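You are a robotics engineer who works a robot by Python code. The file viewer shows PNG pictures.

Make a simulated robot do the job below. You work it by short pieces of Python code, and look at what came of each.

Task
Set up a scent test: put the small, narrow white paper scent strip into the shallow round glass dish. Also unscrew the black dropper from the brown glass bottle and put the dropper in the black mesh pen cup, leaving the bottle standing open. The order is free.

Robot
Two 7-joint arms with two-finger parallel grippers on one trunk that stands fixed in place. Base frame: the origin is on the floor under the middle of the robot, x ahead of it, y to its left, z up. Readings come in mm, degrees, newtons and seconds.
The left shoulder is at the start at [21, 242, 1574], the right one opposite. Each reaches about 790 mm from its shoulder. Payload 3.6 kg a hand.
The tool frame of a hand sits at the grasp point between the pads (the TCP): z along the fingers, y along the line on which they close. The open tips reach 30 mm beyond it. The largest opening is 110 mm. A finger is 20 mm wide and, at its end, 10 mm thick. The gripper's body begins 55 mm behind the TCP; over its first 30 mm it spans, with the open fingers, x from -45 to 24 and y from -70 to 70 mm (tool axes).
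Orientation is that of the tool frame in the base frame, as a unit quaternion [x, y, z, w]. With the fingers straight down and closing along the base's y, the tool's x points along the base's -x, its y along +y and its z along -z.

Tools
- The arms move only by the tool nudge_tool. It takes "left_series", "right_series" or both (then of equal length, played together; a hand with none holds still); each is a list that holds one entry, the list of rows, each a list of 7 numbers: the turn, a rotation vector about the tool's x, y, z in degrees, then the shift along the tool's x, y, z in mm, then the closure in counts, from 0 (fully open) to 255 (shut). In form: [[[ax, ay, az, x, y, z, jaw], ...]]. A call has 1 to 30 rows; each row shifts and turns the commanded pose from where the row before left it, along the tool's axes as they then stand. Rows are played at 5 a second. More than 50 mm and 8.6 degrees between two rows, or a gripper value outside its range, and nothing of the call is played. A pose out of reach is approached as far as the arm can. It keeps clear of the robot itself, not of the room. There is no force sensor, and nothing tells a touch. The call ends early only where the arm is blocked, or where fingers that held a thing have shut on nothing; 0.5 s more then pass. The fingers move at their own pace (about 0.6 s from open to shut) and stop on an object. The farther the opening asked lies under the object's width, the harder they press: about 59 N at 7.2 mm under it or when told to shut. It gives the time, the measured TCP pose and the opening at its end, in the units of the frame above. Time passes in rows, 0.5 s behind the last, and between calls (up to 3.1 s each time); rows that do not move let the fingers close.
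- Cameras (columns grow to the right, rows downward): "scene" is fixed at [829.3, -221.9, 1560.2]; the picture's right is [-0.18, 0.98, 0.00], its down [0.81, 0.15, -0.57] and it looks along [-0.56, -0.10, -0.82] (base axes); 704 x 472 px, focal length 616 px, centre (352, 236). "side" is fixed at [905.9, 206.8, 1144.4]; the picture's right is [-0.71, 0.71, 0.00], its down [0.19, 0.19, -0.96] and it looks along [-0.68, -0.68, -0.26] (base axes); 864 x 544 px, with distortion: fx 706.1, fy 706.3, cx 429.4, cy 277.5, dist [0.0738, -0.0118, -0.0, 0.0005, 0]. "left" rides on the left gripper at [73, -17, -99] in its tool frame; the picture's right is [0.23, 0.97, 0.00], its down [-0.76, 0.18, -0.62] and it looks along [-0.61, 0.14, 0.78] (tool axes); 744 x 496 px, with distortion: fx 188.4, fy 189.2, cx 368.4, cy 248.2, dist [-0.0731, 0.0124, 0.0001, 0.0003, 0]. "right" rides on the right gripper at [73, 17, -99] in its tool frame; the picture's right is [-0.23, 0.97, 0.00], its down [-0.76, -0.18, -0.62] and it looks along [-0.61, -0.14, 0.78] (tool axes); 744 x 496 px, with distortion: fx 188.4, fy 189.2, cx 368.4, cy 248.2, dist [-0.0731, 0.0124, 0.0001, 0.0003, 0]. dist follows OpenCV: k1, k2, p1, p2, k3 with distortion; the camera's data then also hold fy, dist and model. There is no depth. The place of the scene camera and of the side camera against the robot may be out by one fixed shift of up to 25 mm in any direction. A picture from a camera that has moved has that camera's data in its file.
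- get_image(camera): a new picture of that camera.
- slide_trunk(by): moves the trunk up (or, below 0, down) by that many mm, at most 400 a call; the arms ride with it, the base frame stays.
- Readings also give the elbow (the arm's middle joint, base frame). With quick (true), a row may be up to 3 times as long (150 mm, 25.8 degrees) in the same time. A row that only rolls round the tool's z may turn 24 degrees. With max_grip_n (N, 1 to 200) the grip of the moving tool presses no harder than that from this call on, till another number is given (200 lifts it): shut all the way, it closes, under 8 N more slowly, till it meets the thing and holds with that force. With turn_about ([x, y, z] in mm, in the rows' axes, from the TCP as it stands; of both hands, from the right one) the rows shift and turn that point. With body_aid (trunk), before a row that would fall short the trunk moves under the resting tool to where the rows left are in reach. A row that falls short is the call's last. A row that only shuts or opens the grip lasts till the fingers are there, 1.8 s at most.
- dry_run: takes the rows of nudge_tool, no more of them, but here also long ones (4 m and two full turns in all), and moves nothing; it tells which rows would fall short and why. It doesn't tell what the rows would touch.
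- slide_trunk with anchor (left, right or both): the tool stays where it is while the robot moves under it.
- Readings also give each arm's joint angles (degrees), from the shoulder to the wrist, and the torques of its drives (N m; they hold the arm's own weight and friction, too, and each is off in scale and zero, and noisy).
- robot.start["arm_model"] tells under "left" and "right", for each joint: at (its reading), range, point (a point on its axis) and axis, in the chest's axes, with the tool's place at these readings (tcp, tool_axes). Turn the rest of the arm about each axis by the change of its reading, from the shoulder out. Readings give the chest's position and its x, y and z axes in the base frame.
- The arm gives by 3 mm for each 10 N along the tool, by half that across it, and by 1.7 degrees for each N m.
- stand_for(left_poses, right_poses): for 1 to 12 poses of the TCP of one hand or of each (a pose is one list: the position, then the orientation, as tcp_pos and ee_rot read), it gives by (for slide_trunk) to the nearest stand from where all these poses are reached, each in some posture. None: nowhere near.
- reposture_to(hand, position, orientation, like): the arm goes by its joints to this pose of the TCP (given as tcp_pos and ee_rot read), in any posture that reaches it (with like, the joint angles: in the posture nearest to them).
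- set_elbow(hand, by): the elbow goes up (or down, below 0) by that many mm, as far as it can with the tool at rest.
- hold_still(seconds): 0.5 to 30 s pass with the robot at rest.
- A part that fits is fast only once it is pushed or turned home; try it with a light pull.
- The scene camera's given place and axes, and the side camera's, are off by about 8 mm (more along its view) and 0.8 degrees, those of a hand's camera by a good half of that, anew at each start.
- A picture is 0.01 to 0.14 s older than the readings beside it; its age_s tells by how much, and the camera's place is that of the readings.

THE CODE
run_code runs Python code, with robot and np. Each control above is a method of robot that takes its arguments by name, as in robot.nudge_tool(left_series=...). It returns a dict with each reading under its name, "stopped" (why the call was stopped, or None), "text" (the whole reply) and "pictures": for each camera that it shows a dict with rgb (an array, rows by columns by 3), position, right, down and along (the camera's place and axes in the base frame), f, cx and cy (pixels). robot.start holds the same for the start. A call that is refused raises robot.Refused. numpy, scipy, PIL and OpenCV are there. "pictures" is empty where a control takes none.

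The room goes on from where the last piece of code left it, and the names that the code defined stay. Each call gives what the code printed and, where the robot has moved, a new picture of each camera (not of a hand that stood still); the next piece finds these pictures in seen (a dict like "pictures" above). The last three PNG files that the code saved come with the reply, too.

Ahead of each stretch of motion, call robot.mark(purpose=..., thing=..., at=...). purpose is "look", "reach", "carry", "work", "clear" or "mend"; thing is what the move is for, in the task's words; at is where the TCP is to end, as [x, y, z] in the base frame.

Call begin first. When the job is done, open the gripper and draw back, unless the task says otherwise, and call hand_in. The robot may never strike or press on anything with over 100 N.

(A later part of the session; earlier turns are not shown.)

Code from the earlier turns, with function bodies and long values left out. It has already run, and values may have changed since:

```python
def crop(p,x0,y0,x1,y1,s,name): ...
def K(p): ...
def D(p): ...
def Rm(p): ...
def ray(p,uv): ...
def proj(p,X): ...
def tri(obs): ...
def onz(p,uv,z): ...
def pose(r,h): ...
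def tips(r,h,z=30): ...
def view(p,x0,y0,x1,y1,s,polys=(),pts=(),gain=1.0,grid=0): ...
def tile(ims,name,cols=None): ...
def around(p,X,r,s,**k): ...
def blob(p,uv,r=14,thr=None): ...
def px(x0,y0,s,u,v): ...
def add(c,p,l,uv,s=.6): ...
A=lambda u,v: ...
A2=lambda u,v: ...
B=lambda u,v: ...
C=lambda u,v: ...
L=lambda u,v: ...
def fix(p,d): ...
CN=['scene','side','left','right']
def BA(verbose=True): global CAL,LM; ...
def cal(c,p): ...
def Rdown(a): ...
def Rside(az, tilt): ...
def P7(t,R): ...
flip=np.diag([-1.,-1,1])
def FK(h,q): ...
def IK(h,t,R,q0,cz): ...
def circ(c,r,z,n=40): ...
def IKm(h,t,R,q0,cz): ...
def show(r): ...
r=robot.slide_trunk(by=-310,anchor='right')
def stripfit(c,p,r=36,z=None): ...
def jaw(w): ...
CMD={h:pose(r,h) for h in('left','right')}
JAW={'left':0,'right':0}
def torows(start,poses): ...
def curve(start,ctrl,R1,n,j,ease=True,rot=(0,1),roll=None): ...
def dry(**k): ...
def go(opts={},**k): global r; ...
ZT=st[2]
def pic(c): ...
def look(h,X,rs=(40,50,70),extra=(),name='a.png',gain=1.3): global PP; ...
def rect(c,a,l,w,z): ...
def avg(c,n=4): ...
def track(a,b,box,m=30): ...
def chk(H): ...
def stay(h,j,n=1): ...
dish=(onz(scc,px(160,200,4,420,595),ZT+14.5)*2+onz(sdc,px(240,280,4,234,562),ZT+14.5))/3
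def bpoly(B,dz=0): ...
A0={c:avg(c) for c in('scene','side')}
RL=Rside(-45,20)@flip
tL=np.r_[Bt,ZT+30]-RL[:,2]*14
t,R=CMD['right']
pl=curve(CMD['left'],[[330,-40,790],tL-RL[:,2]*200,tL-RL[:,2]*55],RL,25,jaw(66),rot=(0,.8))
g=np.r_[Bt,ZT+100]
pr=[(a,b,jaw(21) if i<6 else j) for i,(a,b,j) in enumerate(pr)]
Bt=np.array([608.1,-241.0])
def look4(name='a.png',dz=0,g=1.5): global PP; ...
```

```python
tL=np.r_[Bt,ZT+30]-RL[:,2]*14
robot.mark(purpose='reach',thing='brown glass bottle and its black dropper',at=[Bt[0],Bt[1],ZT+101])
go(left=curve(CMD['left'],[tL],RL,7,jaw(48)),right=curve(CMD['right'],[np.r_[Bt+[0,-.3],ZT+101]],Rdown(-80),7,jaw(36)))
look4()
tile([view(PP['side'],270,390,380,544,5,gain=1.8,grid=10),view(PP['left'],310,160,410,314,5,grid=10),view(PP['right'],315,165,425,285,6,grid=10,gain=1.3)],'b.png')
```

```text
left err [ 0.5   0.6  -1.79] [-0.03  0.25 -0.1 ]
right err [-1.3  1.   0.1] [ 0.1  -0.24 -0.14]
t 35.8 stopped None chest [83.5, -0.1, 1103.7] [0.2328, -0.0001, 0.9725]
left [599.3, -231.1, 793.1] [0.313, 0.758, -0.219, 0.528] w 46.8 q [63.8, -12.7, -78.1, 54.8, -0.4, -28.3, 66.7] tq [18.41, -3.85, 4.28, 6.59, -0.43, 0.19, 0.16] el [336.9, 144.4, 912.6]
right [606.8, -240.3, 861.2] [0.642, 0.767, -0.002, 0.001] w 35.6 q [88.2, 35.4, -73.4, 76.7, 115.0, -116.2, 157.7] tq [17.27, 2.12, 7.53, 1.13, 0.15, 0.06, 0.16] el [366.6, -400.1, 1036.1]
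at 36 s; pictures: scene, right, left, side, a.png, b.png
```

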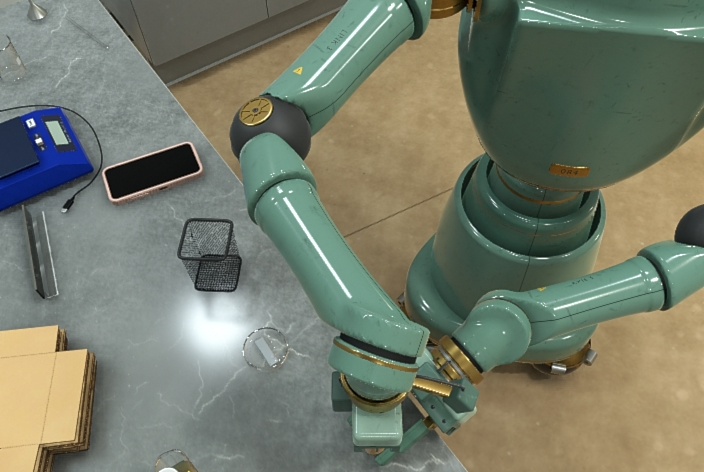

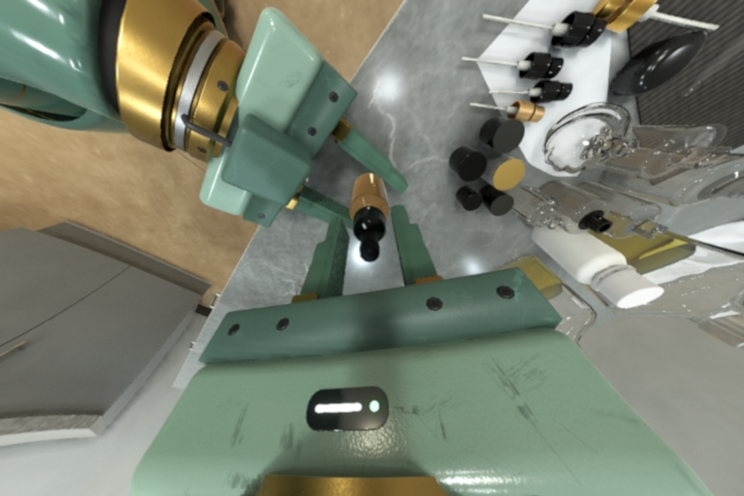

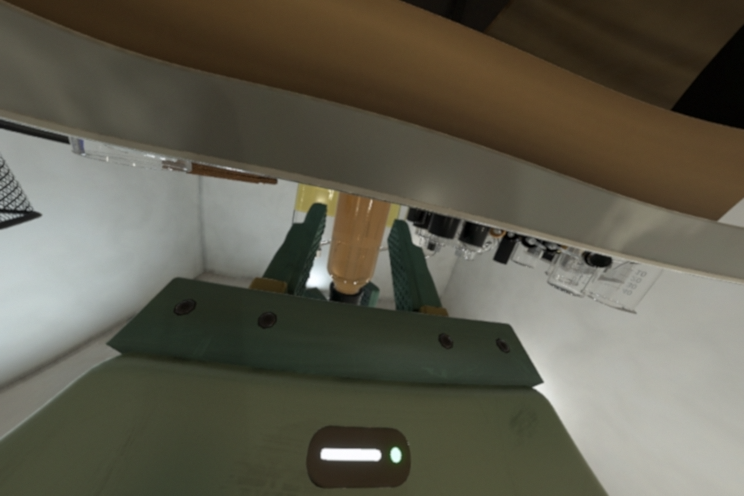

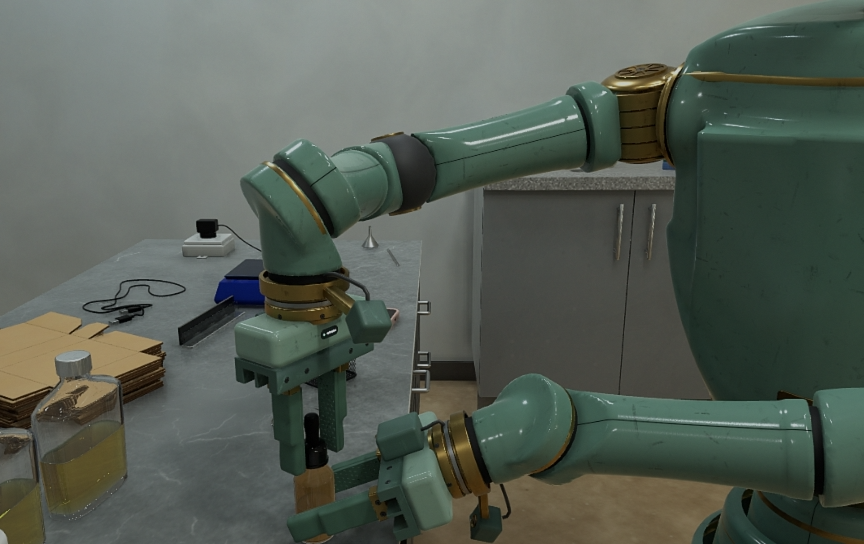

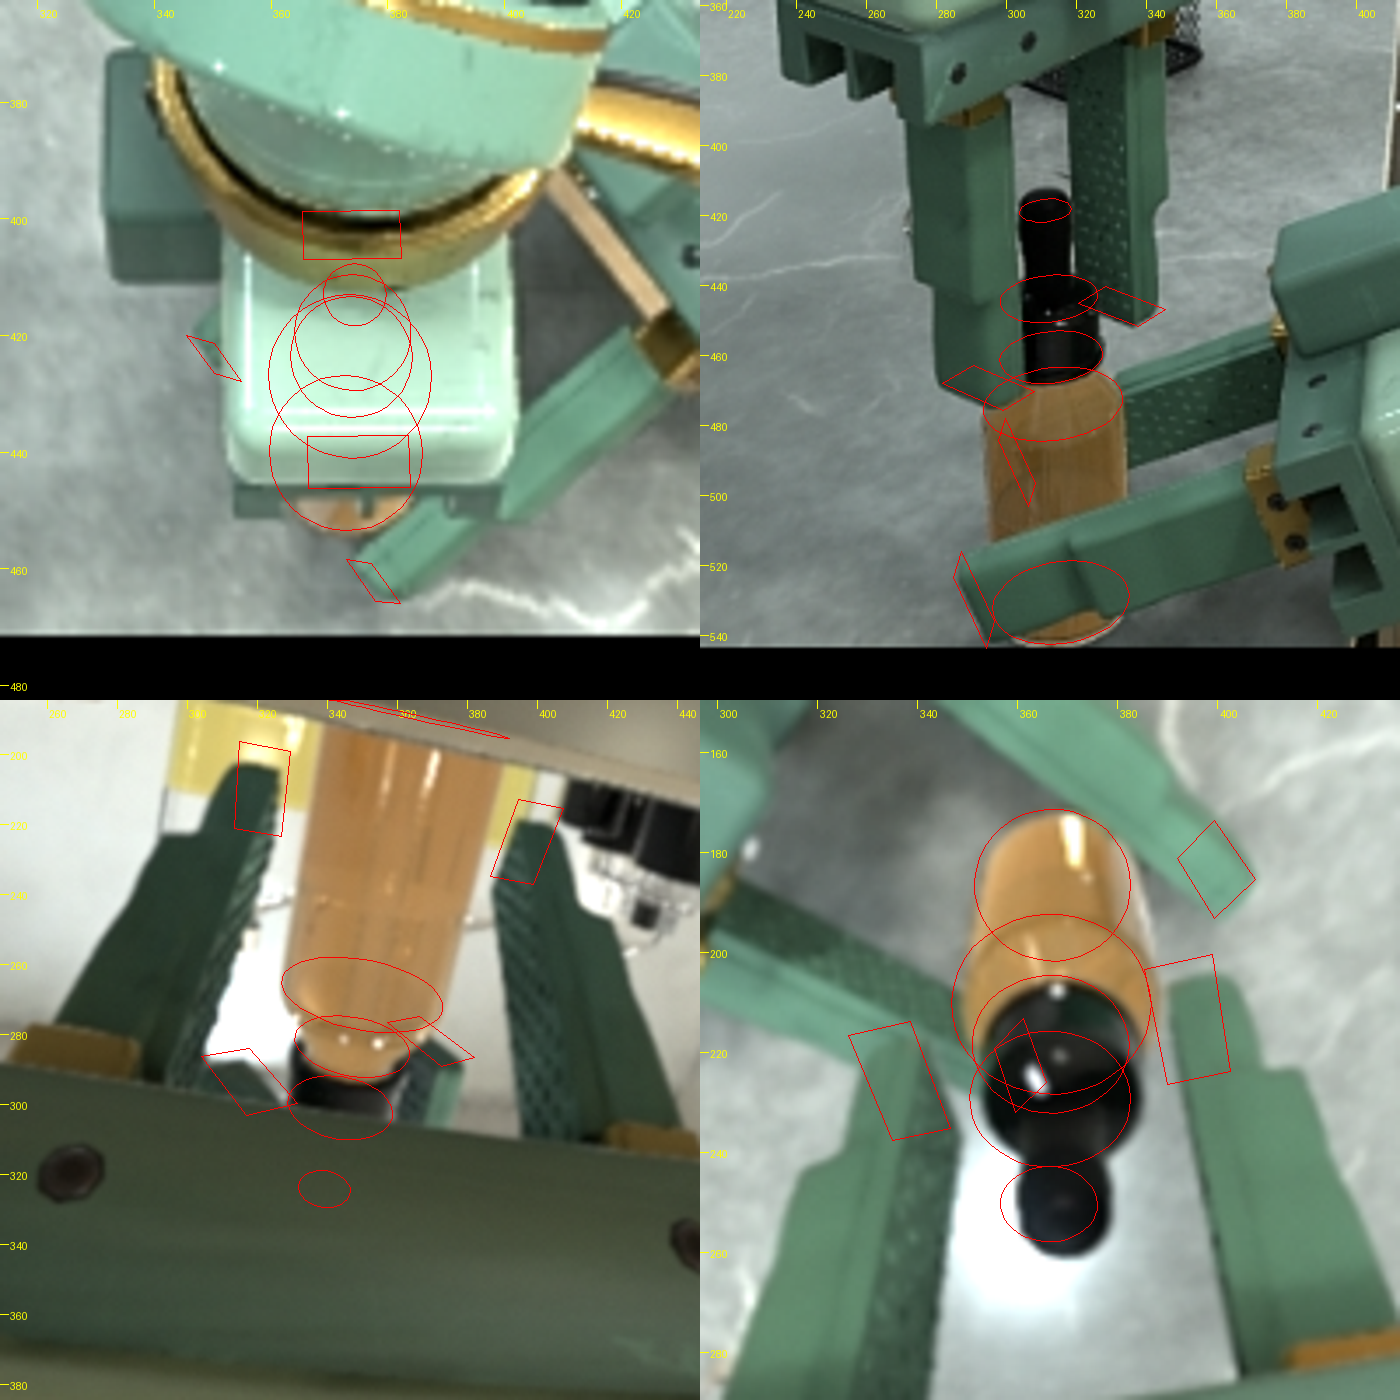

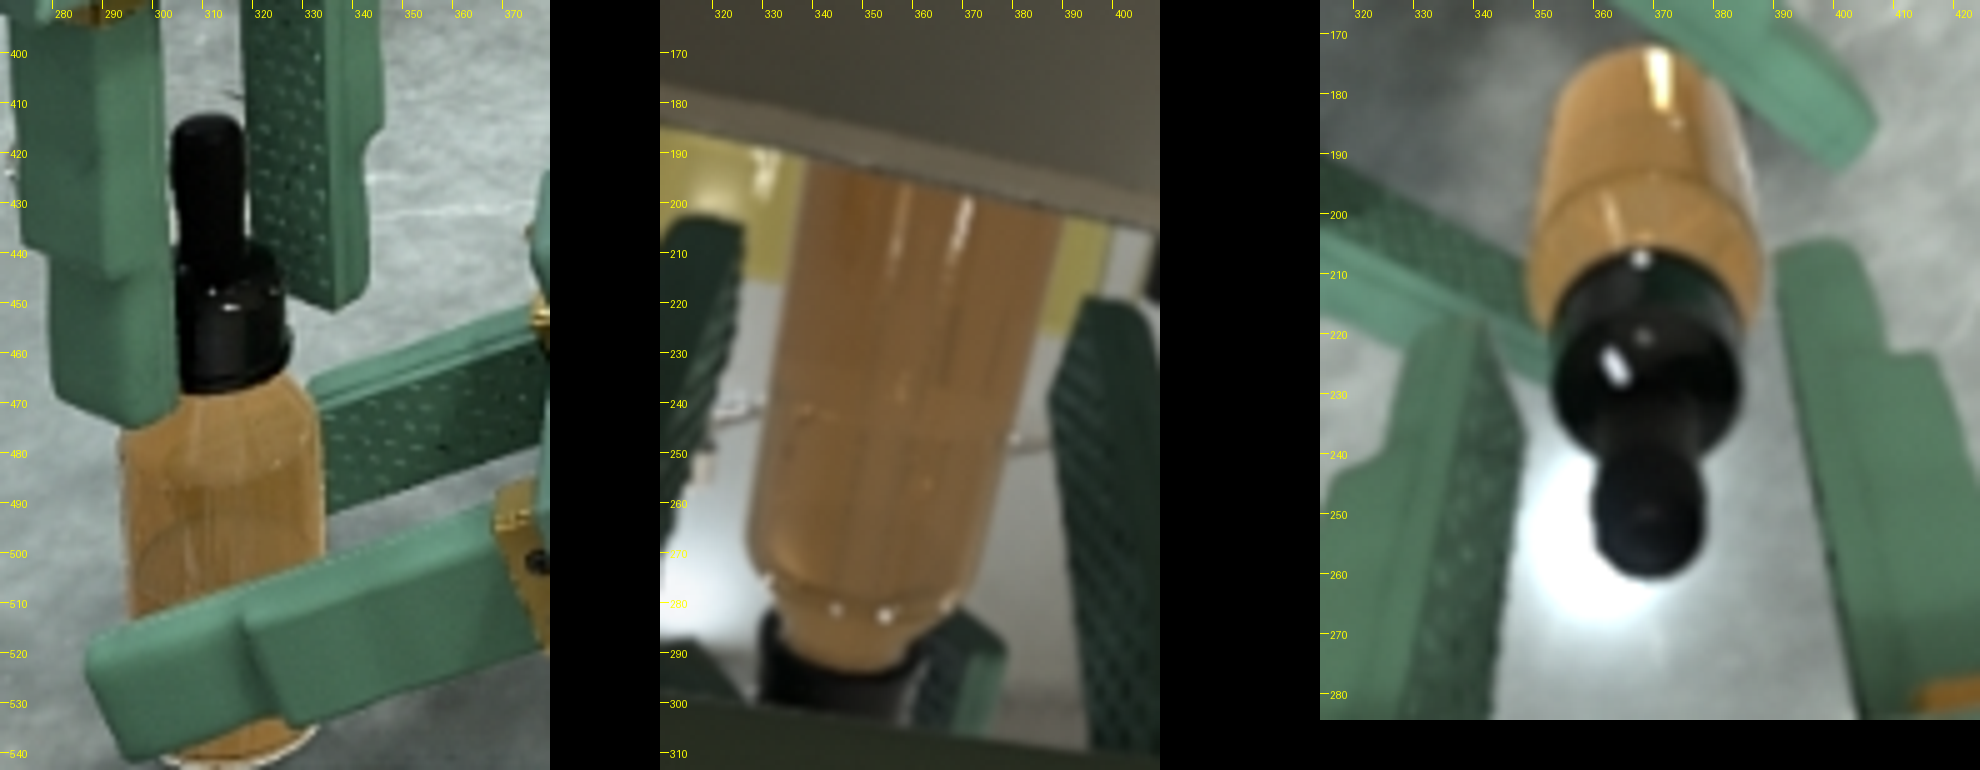

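```python
B0=PP
robot.mark(purpose='work',thing='brown glass bottle',at=[float(v) for v in tL])
go(dict(max_grip_n=50),left=stay('left',255))
s1=avg('side');sh=track(B0['side'],s1,(303,408,319,430),6);print('bulb shift',sh)
if r['stopped'] is None and 28<r['left_width']<37 and abs(sh[0]).max()<2:
    robot.mark(purpose='work',thing='black dropper',at=[float(v) for v in CMD['right'][0]])
    go(dict(max_grip_n=50),right=stay('right',255))
def close3(name='b.png'):
    global PP
    PP={c:avg(c,3) for c in CN}
    tile([view(PP['side'],270,390,380,544,5,gain=1.8,grid=10),view(PP['left'],310,160,410,314,5,grid=10,gain=1.4),view(PP['right'],315,165,425,285,6,grid=10,gain=1.3)],name)
close3()
```

```text
left err [ 1.    0.2  -1.69] [-0.12  0.28 -0.23]
t 36.6 stopped None chest [83.3, -0.1, 1103.7] [0.2326, -0.0001, 0.9726]
left [599.8, -231.5, 793.2] [0.312, 0.759, -0.219, 0.528] w 33.0 q [64.0, -12.8, -78.2, 54.4, -0.2, -28.1, 66.6] tq [18.19, -3.6, 3.8, 5.84, -0.26, 0.21, 0.13] el [336.9, 144.4, 912.6]
right [606.7, -240.3, 861.5] [0.643, 0.766, -0.002, 0.001] w 35.6 q [88.2, 35.4, -73.4, 76.7, 115.0, -116.2, 157.7] tq [17.21, 1.54, 7.45, 1.15, 0.13, 0.1, 0.13] el [366.6, -400.1, 1036.1]
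bulb shift (array([-0.3 ,  0.16], dtype=float32), 0.9892967746471073)
right err [ 0.2 -1.2  0.1] [-0.09  0.07  0.02]
t 37.6 stopped None chest [83.4, -0.2, 1103.7] [0.2327, -0.0002, 0.9726]
left [599.0, -231.8, 794.6] [0.314, 0.757, -0.217, 0.53] w 33.0 q [63.8, -12.8, -78.0, 54.6, -0.9, -28.0, 66.6] tq [17.14, -2.07, 4.34, 4.74, -0.32, -0.27, 0.27] el [334.1, 145.5, 913.0]
right [608.3, -242.5, 861.2] [0.643, 0.766, 0.001, 0.0] w 22.4 q [88.2, 35.6, -73.3, 77.1, 114.7, -115.9, 157.7] tq [15.68, 2.88, 6.95, 1.07, 0.15, -0.21, 0.15] el [365.5, -400.4, 1038.4]
at 38 s; pictures: scene, right, left, side, b.png
```

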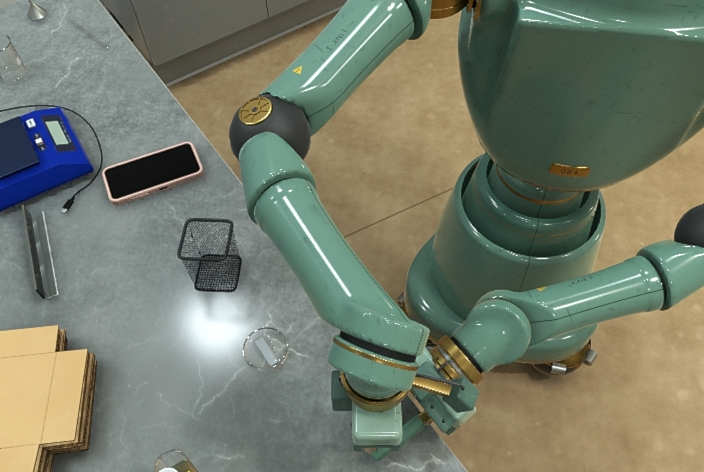

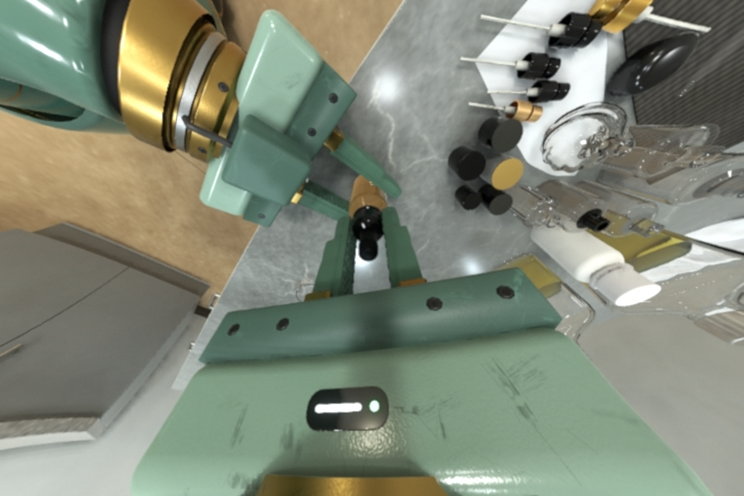

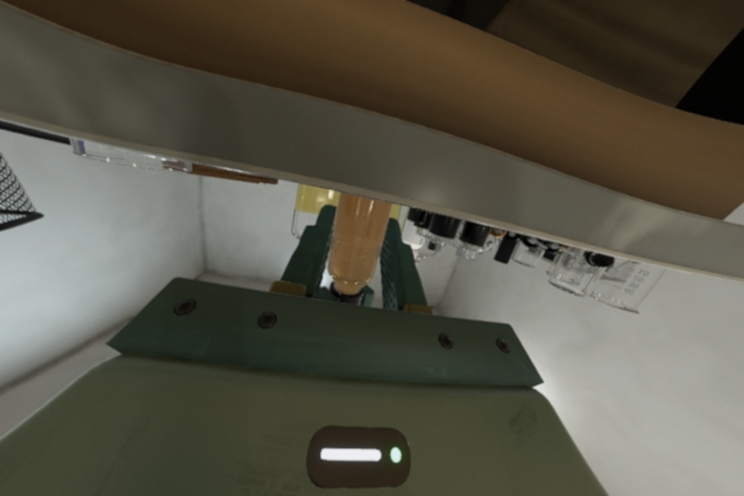

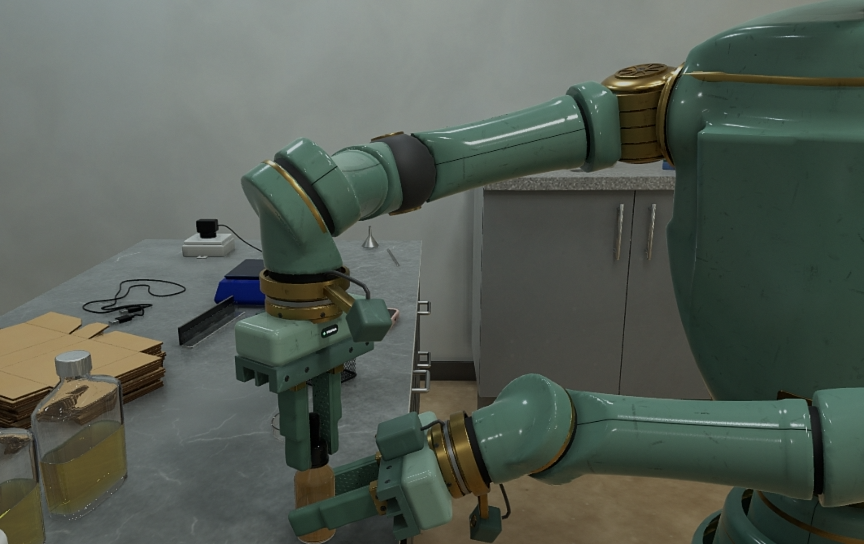

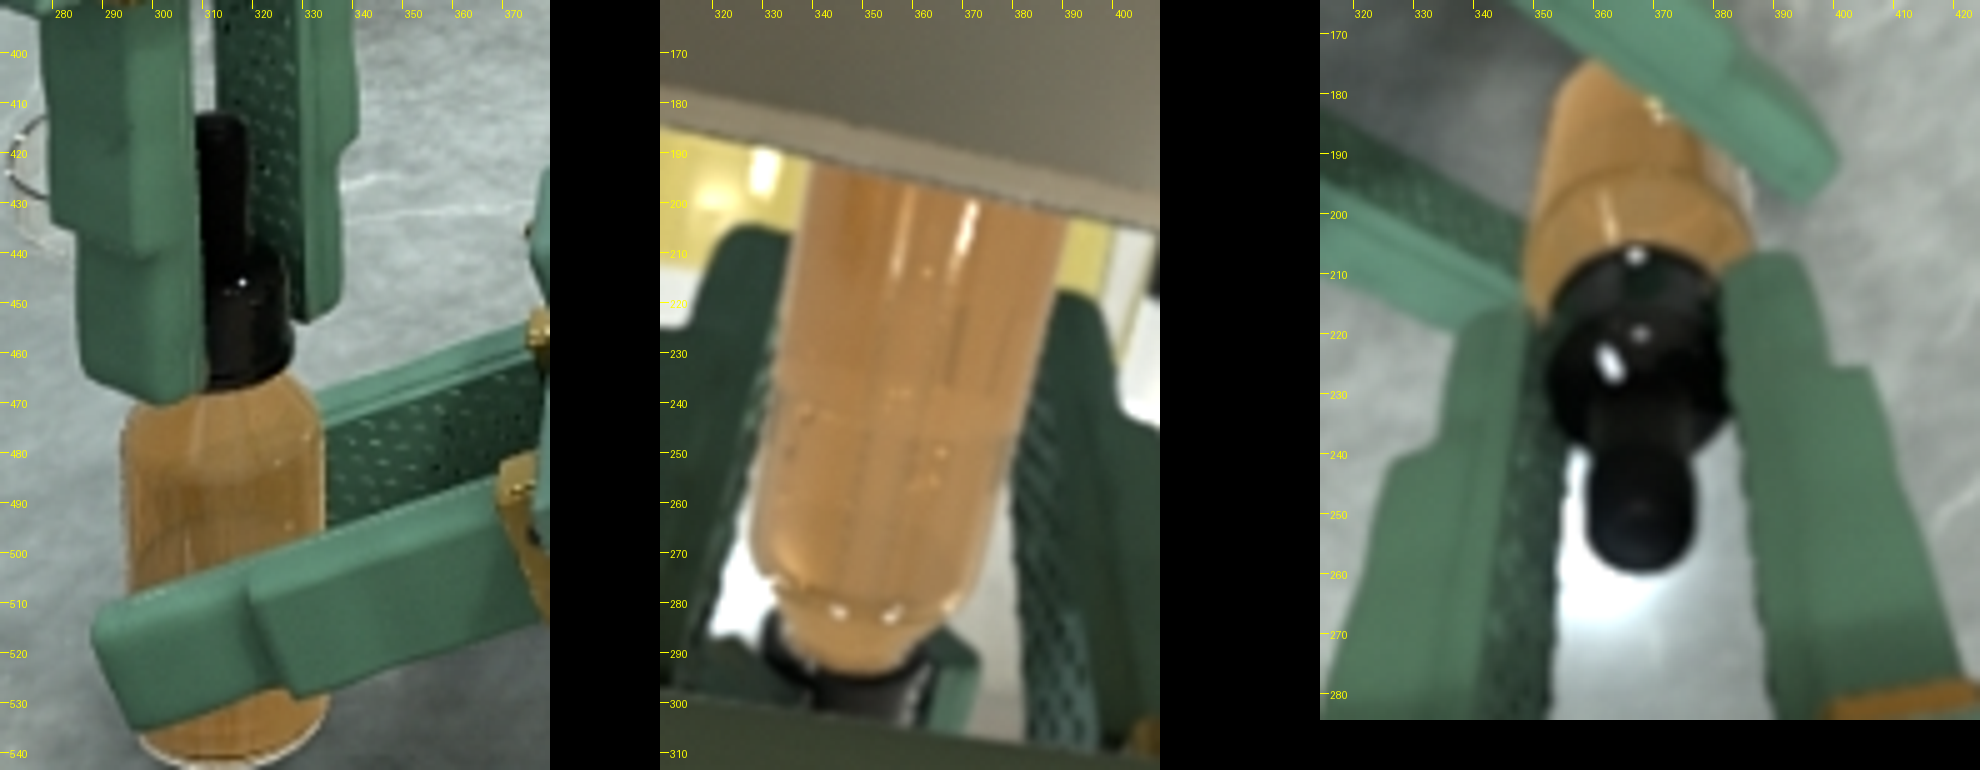

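```python
B1=PP
t,R=CMD['right']
robot.mark(purpose='work',thing='black dropper',at=[t[0],t[1],t[2]+3])
go(right=curve(CMD['right'],[t+[0,0,1.1]],None,16,255,ease=False,roll=-136))
close3()
```

```text
right err [0.3 1.9 0.9] [ 0.46 -0.14 -0.21]
t 41.2 stopped None chest [83.5, 0.1, 1103.0] [0.2334, 0.0001, 0.9724]
left [598.9, -231.5, 794.6] [0.314, 0.76, -0.217, 0.526] w 33.0 q [64.3, -12.7, -78.5, 54.9, 0.8, -28.6, 66.2] tq [16.63, -2.17, 3.88, 3.71, -0.53, -0.19, 0.11] el [338.2, 144.9, 910.8]
right [608.4, -239.4, 863.1] [-0.471, 0.882, -0.003, 0.003] w 22.4 q [77.6, 31.1, -54.1, 77.4, 110.9, -131.8, 27.6] tq [15.93, 3.83, 6.44, 1.53, -0.27, -0.62, 0.11] el [364.5, -382.5, 992.7]
at 41 s; pictures: scene, right, side, b.png
```

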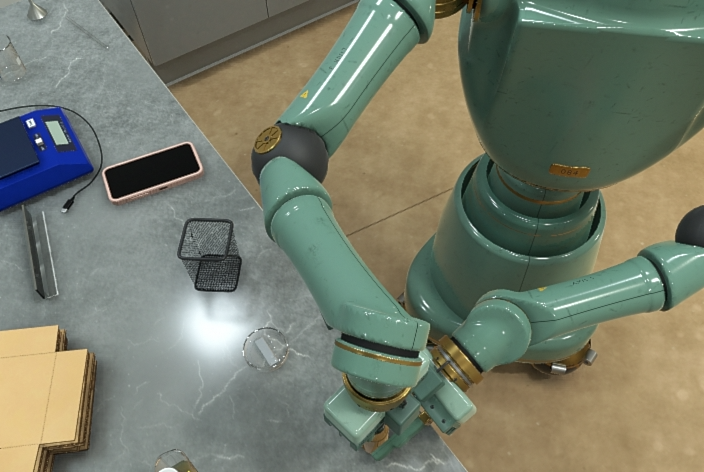

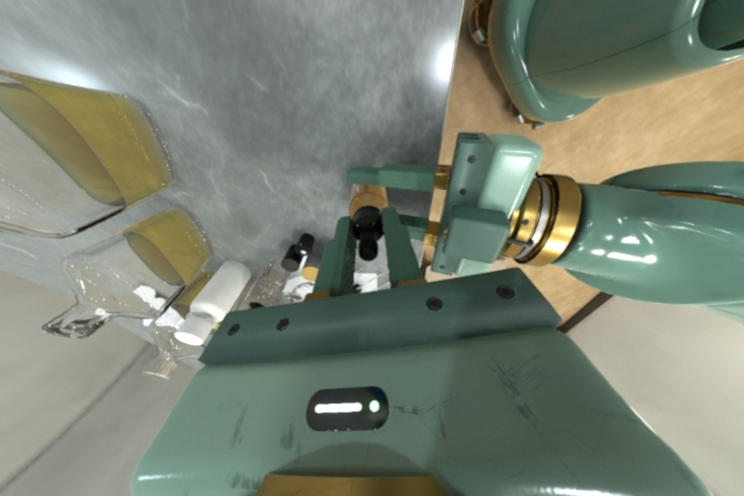

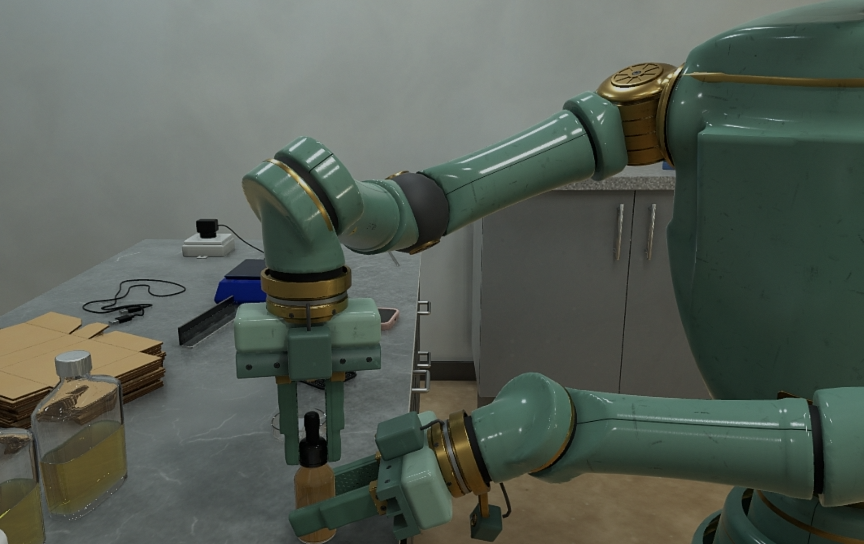

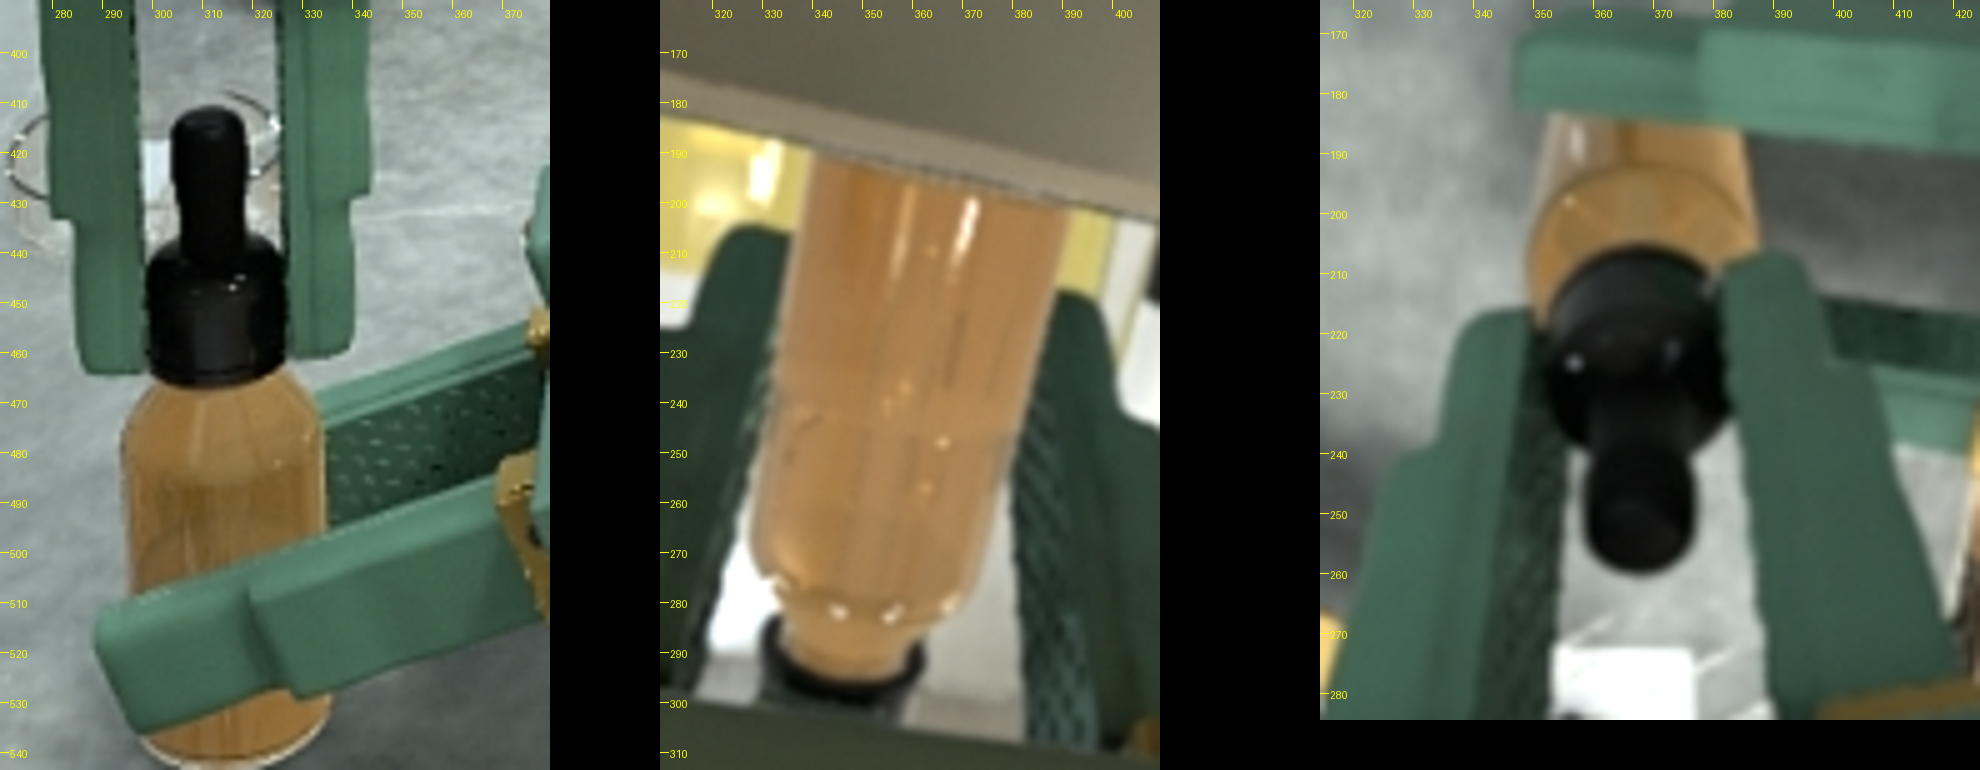

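```python
B2=PP
def edges(p):
    g=np.asarray(p['rgb']).astype(float)[:,:,0]
    def e(x0,x1,y0,y1):
        v=g[y0:y1,x0:x1].mean(1);d=np.abs(np.diff(v));i=d.argmax();w=d[max(i-2,0):i+3];return round(y0+.5+(np.arange(max(i-2,0),max(i-2,0)+len(w))*w).sum()/w.sum(),2)
    return e(309,314,398,420),e(310,316,452,472)
t,R=CMD['right']
p=curve(CMD['right'],[t+[0,.5,2.6]],None,22,255,ease=False,roll=-186);print(dry(right=p))
go(right=p)
close3();B3=PP
print([edges(b['side']) for b in(B0,B1,B2,B3)],track(B1['side'],B3['side'],(286,505,345,538),3))
```

```text
every row is in reach
right err [-0.3  0.4 -1.8] [ 0.29  0.18 -0.01]
t 45.9 stopped None chest [83.4, -0.2, 1103.1] [0.2332, -0.0002, 0.9724]
left [600.3, -230.7, 793.3] [0.312, 0.759, -0.218, 0.528] w 33.0 q [63.9, -12.7, -78.0, 54.7, -0.3, -28.2, 66.5] tq [17.05, -2.89, 3.02, 5.15, -0.25, -0.03, 0.02] el [336.7, 145.7, 915.2]
right [607.8, -240.4, 863.0] [0.857, 0.515, 0.0, -0.003] w 22.4 q [71.5, 25.6, -40.4, 76.6, 110.5, -146.4, -152.7] tq [16.07, 2.26, 5.74, 2.5, -0.08, -0.07, 0.1] el [362.3, -359.6, 965.1]
[(np.float64(412.31), np.float64(468.36)), (np.float64(412.13), np.float64(468.26)), (np.float64(410.9), np.float64(467.48)), (np.float64(409.64), np.float64(466.51))] (array([-0.23,  0.76], dtype=float32), 0.9751876504491255)
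at 46 s; pictures: scene, right, side, b.png
```

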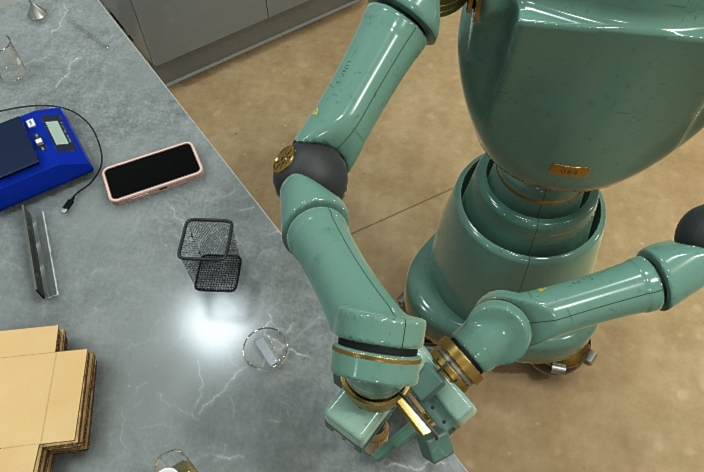

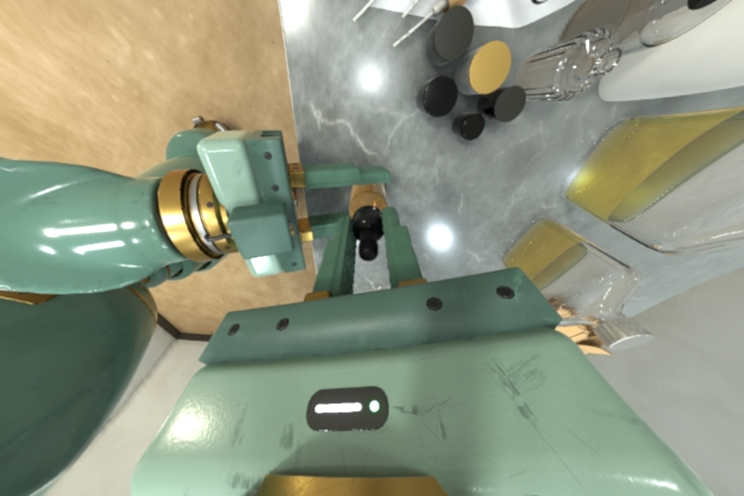

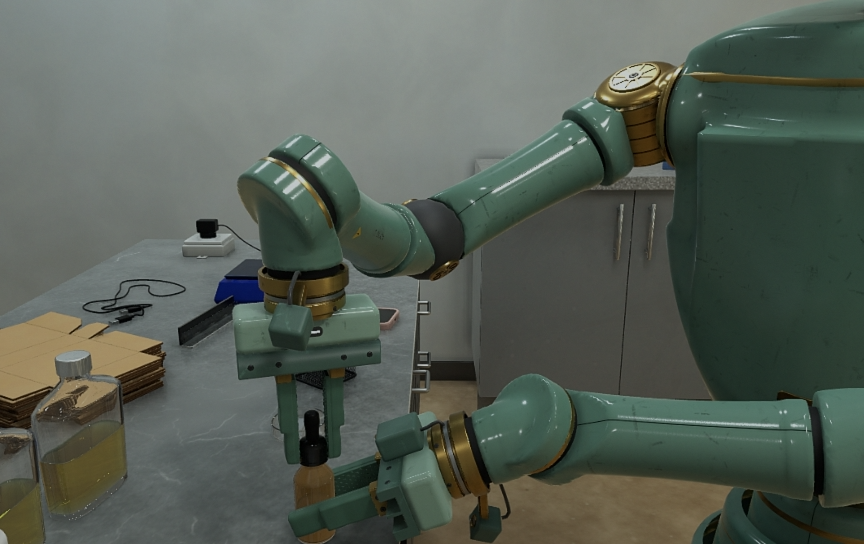

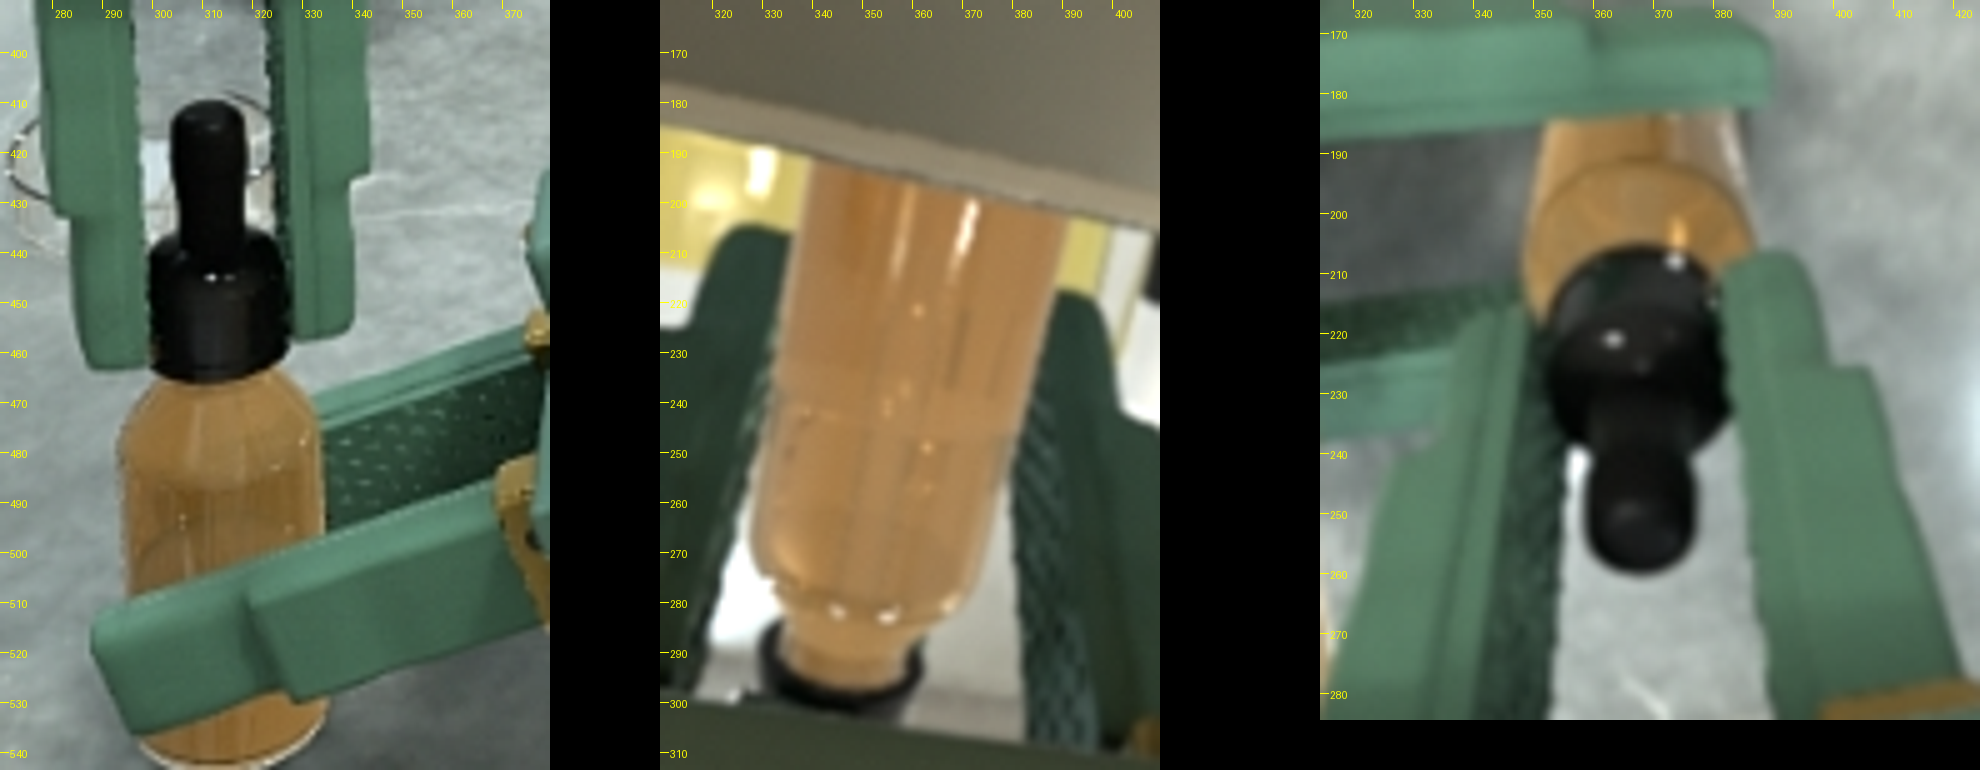

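```python
t,R=CMD['right']
go(right=curve(CMD['right'],[t+[0,0,3.5]],R,2,255,ease=False))
close3();B4=PP
print([edges(b['side']) for b in(B3,B4)],track(B3['side'],B4['side'],(286,505,345,538),4))
```

```text
right err [ 0.7  0.2 -3.4] [ 0.2   0.12 -0.01]
t 46.5 stopped None chest [83.9, -0.2, 1103.0] [0.2337, -0.0001, 0.9723]
left [599.8, -230.8, 795.8] [0.313, 0.758, -0.219, 0.529] w 33.0 q [64.0, -12.6, -78.0, 55.1, -0.2, -28.3, 66.5] tq [14.64, -2.26, 2.81, 4.39, -0.17, -0.1, 0.09] el [336.0, 146.8, 913.9]
right [608.8, -240.6, 864.9] [0.857, 0.515, 0.0, -0.002] w 22.4 q [71.6, 25.9, -40.6, 77.0, 110.9, -146.5, -152.2] tq [20.69, 2.86, 7.27, 4.41, -0.01, -0.05, 0.16] el [360.2, -361.9, 965.3]
[(np.float64(409.64), np.float64(466.51)), (np.float64(408.86), np.float64(465.5))] (array([ 0.05, -0.8 ], dtype=float32), 0.9904409029096662)
at 47 s; pictures: scene, side, b.png
```

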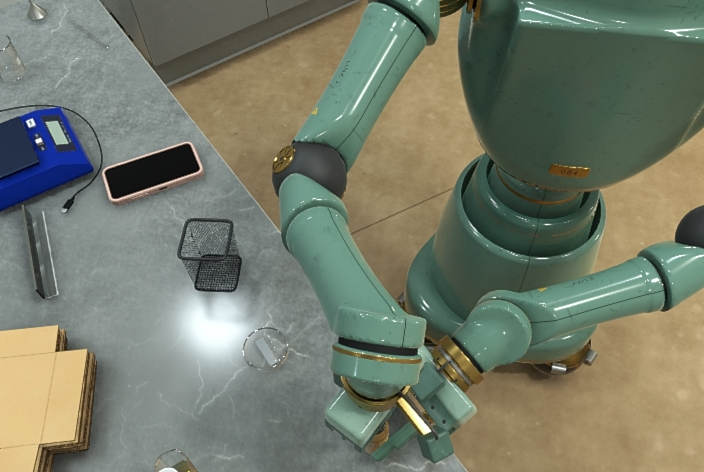

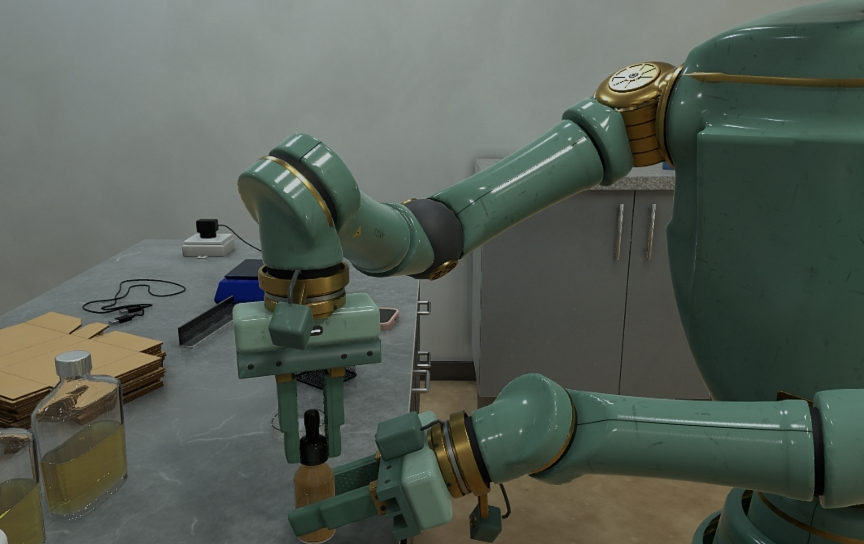

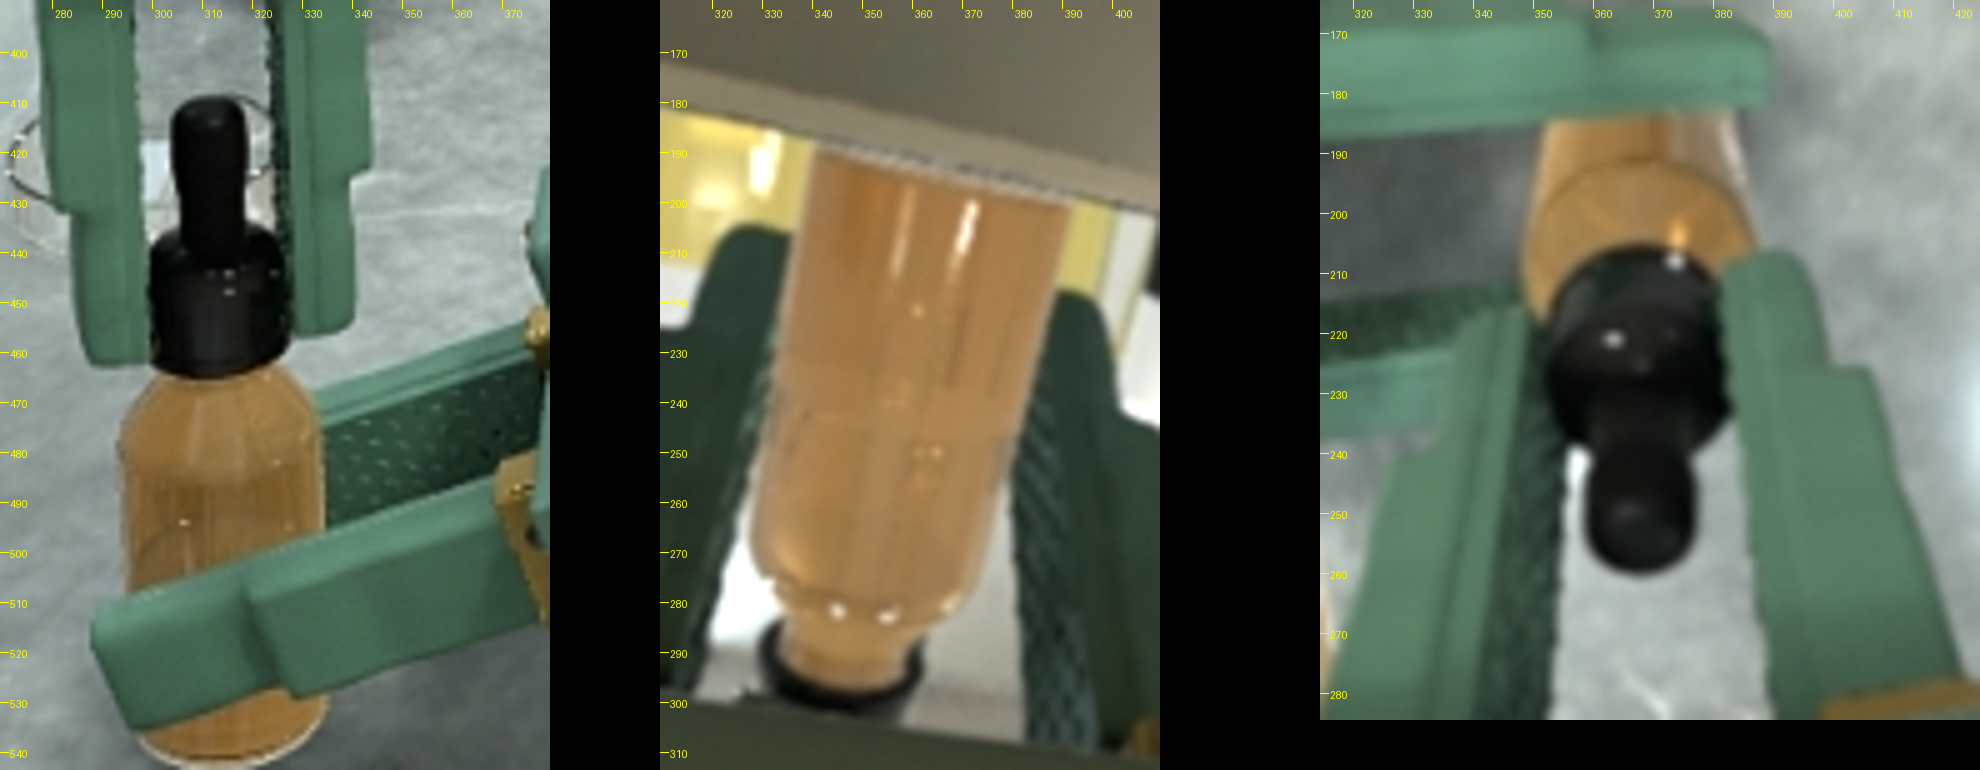

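```python
def rewind(dz,deg=312):
    t,R=CMD['right'];t2=t+[0,0,dz]
    p=[(t2,R,255),(t2,R,jaw(34))]+curve((t2,R),[t2],None,14,jaw(34),ease=False,roll=deg)
    d=dry(right=p);print(d)
    if d.startswith('every'): go(right=p);return r['stopped'] is None
robot.mark(purpose='work',thing='black dropper',at=[608,-241,864.5])
ok=rewind(-3.7)
close3();B5=PP;print(edges(B5['side']))
```

```text
every row is in reach
right err [ 0.6  0.3 -0.7] [-0.16 -0.03  0.21]
t 50.4 stopped None chest [83.6, -0.2, 1103.6] [0.2329, -0.0001, 0.9725]
left [601.2, -229.3, 794.2] [0.313, 0.758, -0.218, 0.528] w 33.0 q [63.8, -12.7, -78.0, 54.7, -0.5, -28.1, 66.5] tq [18.3, -3.99, 3.9, 6.14, -0.46, 0.25, 0.13] el [338.2, 143.8, 913.8]
right [608.7, -240.5, 863.9] [0.575, 0.818, 0.001, 0.001] w 34.4 q [95.5, 36.6, -85.2, 77.0, 117.9, -107.4, 144.8] tq [17.06, 1.25, 7.83, 0.22, 0.09, 0.14, 0.15] el [368.6, -402.7, 1064.5]
(np.float64(409.34), np.float64(465.74))
at 50 s; pictures: scene, right, side, b.png
```

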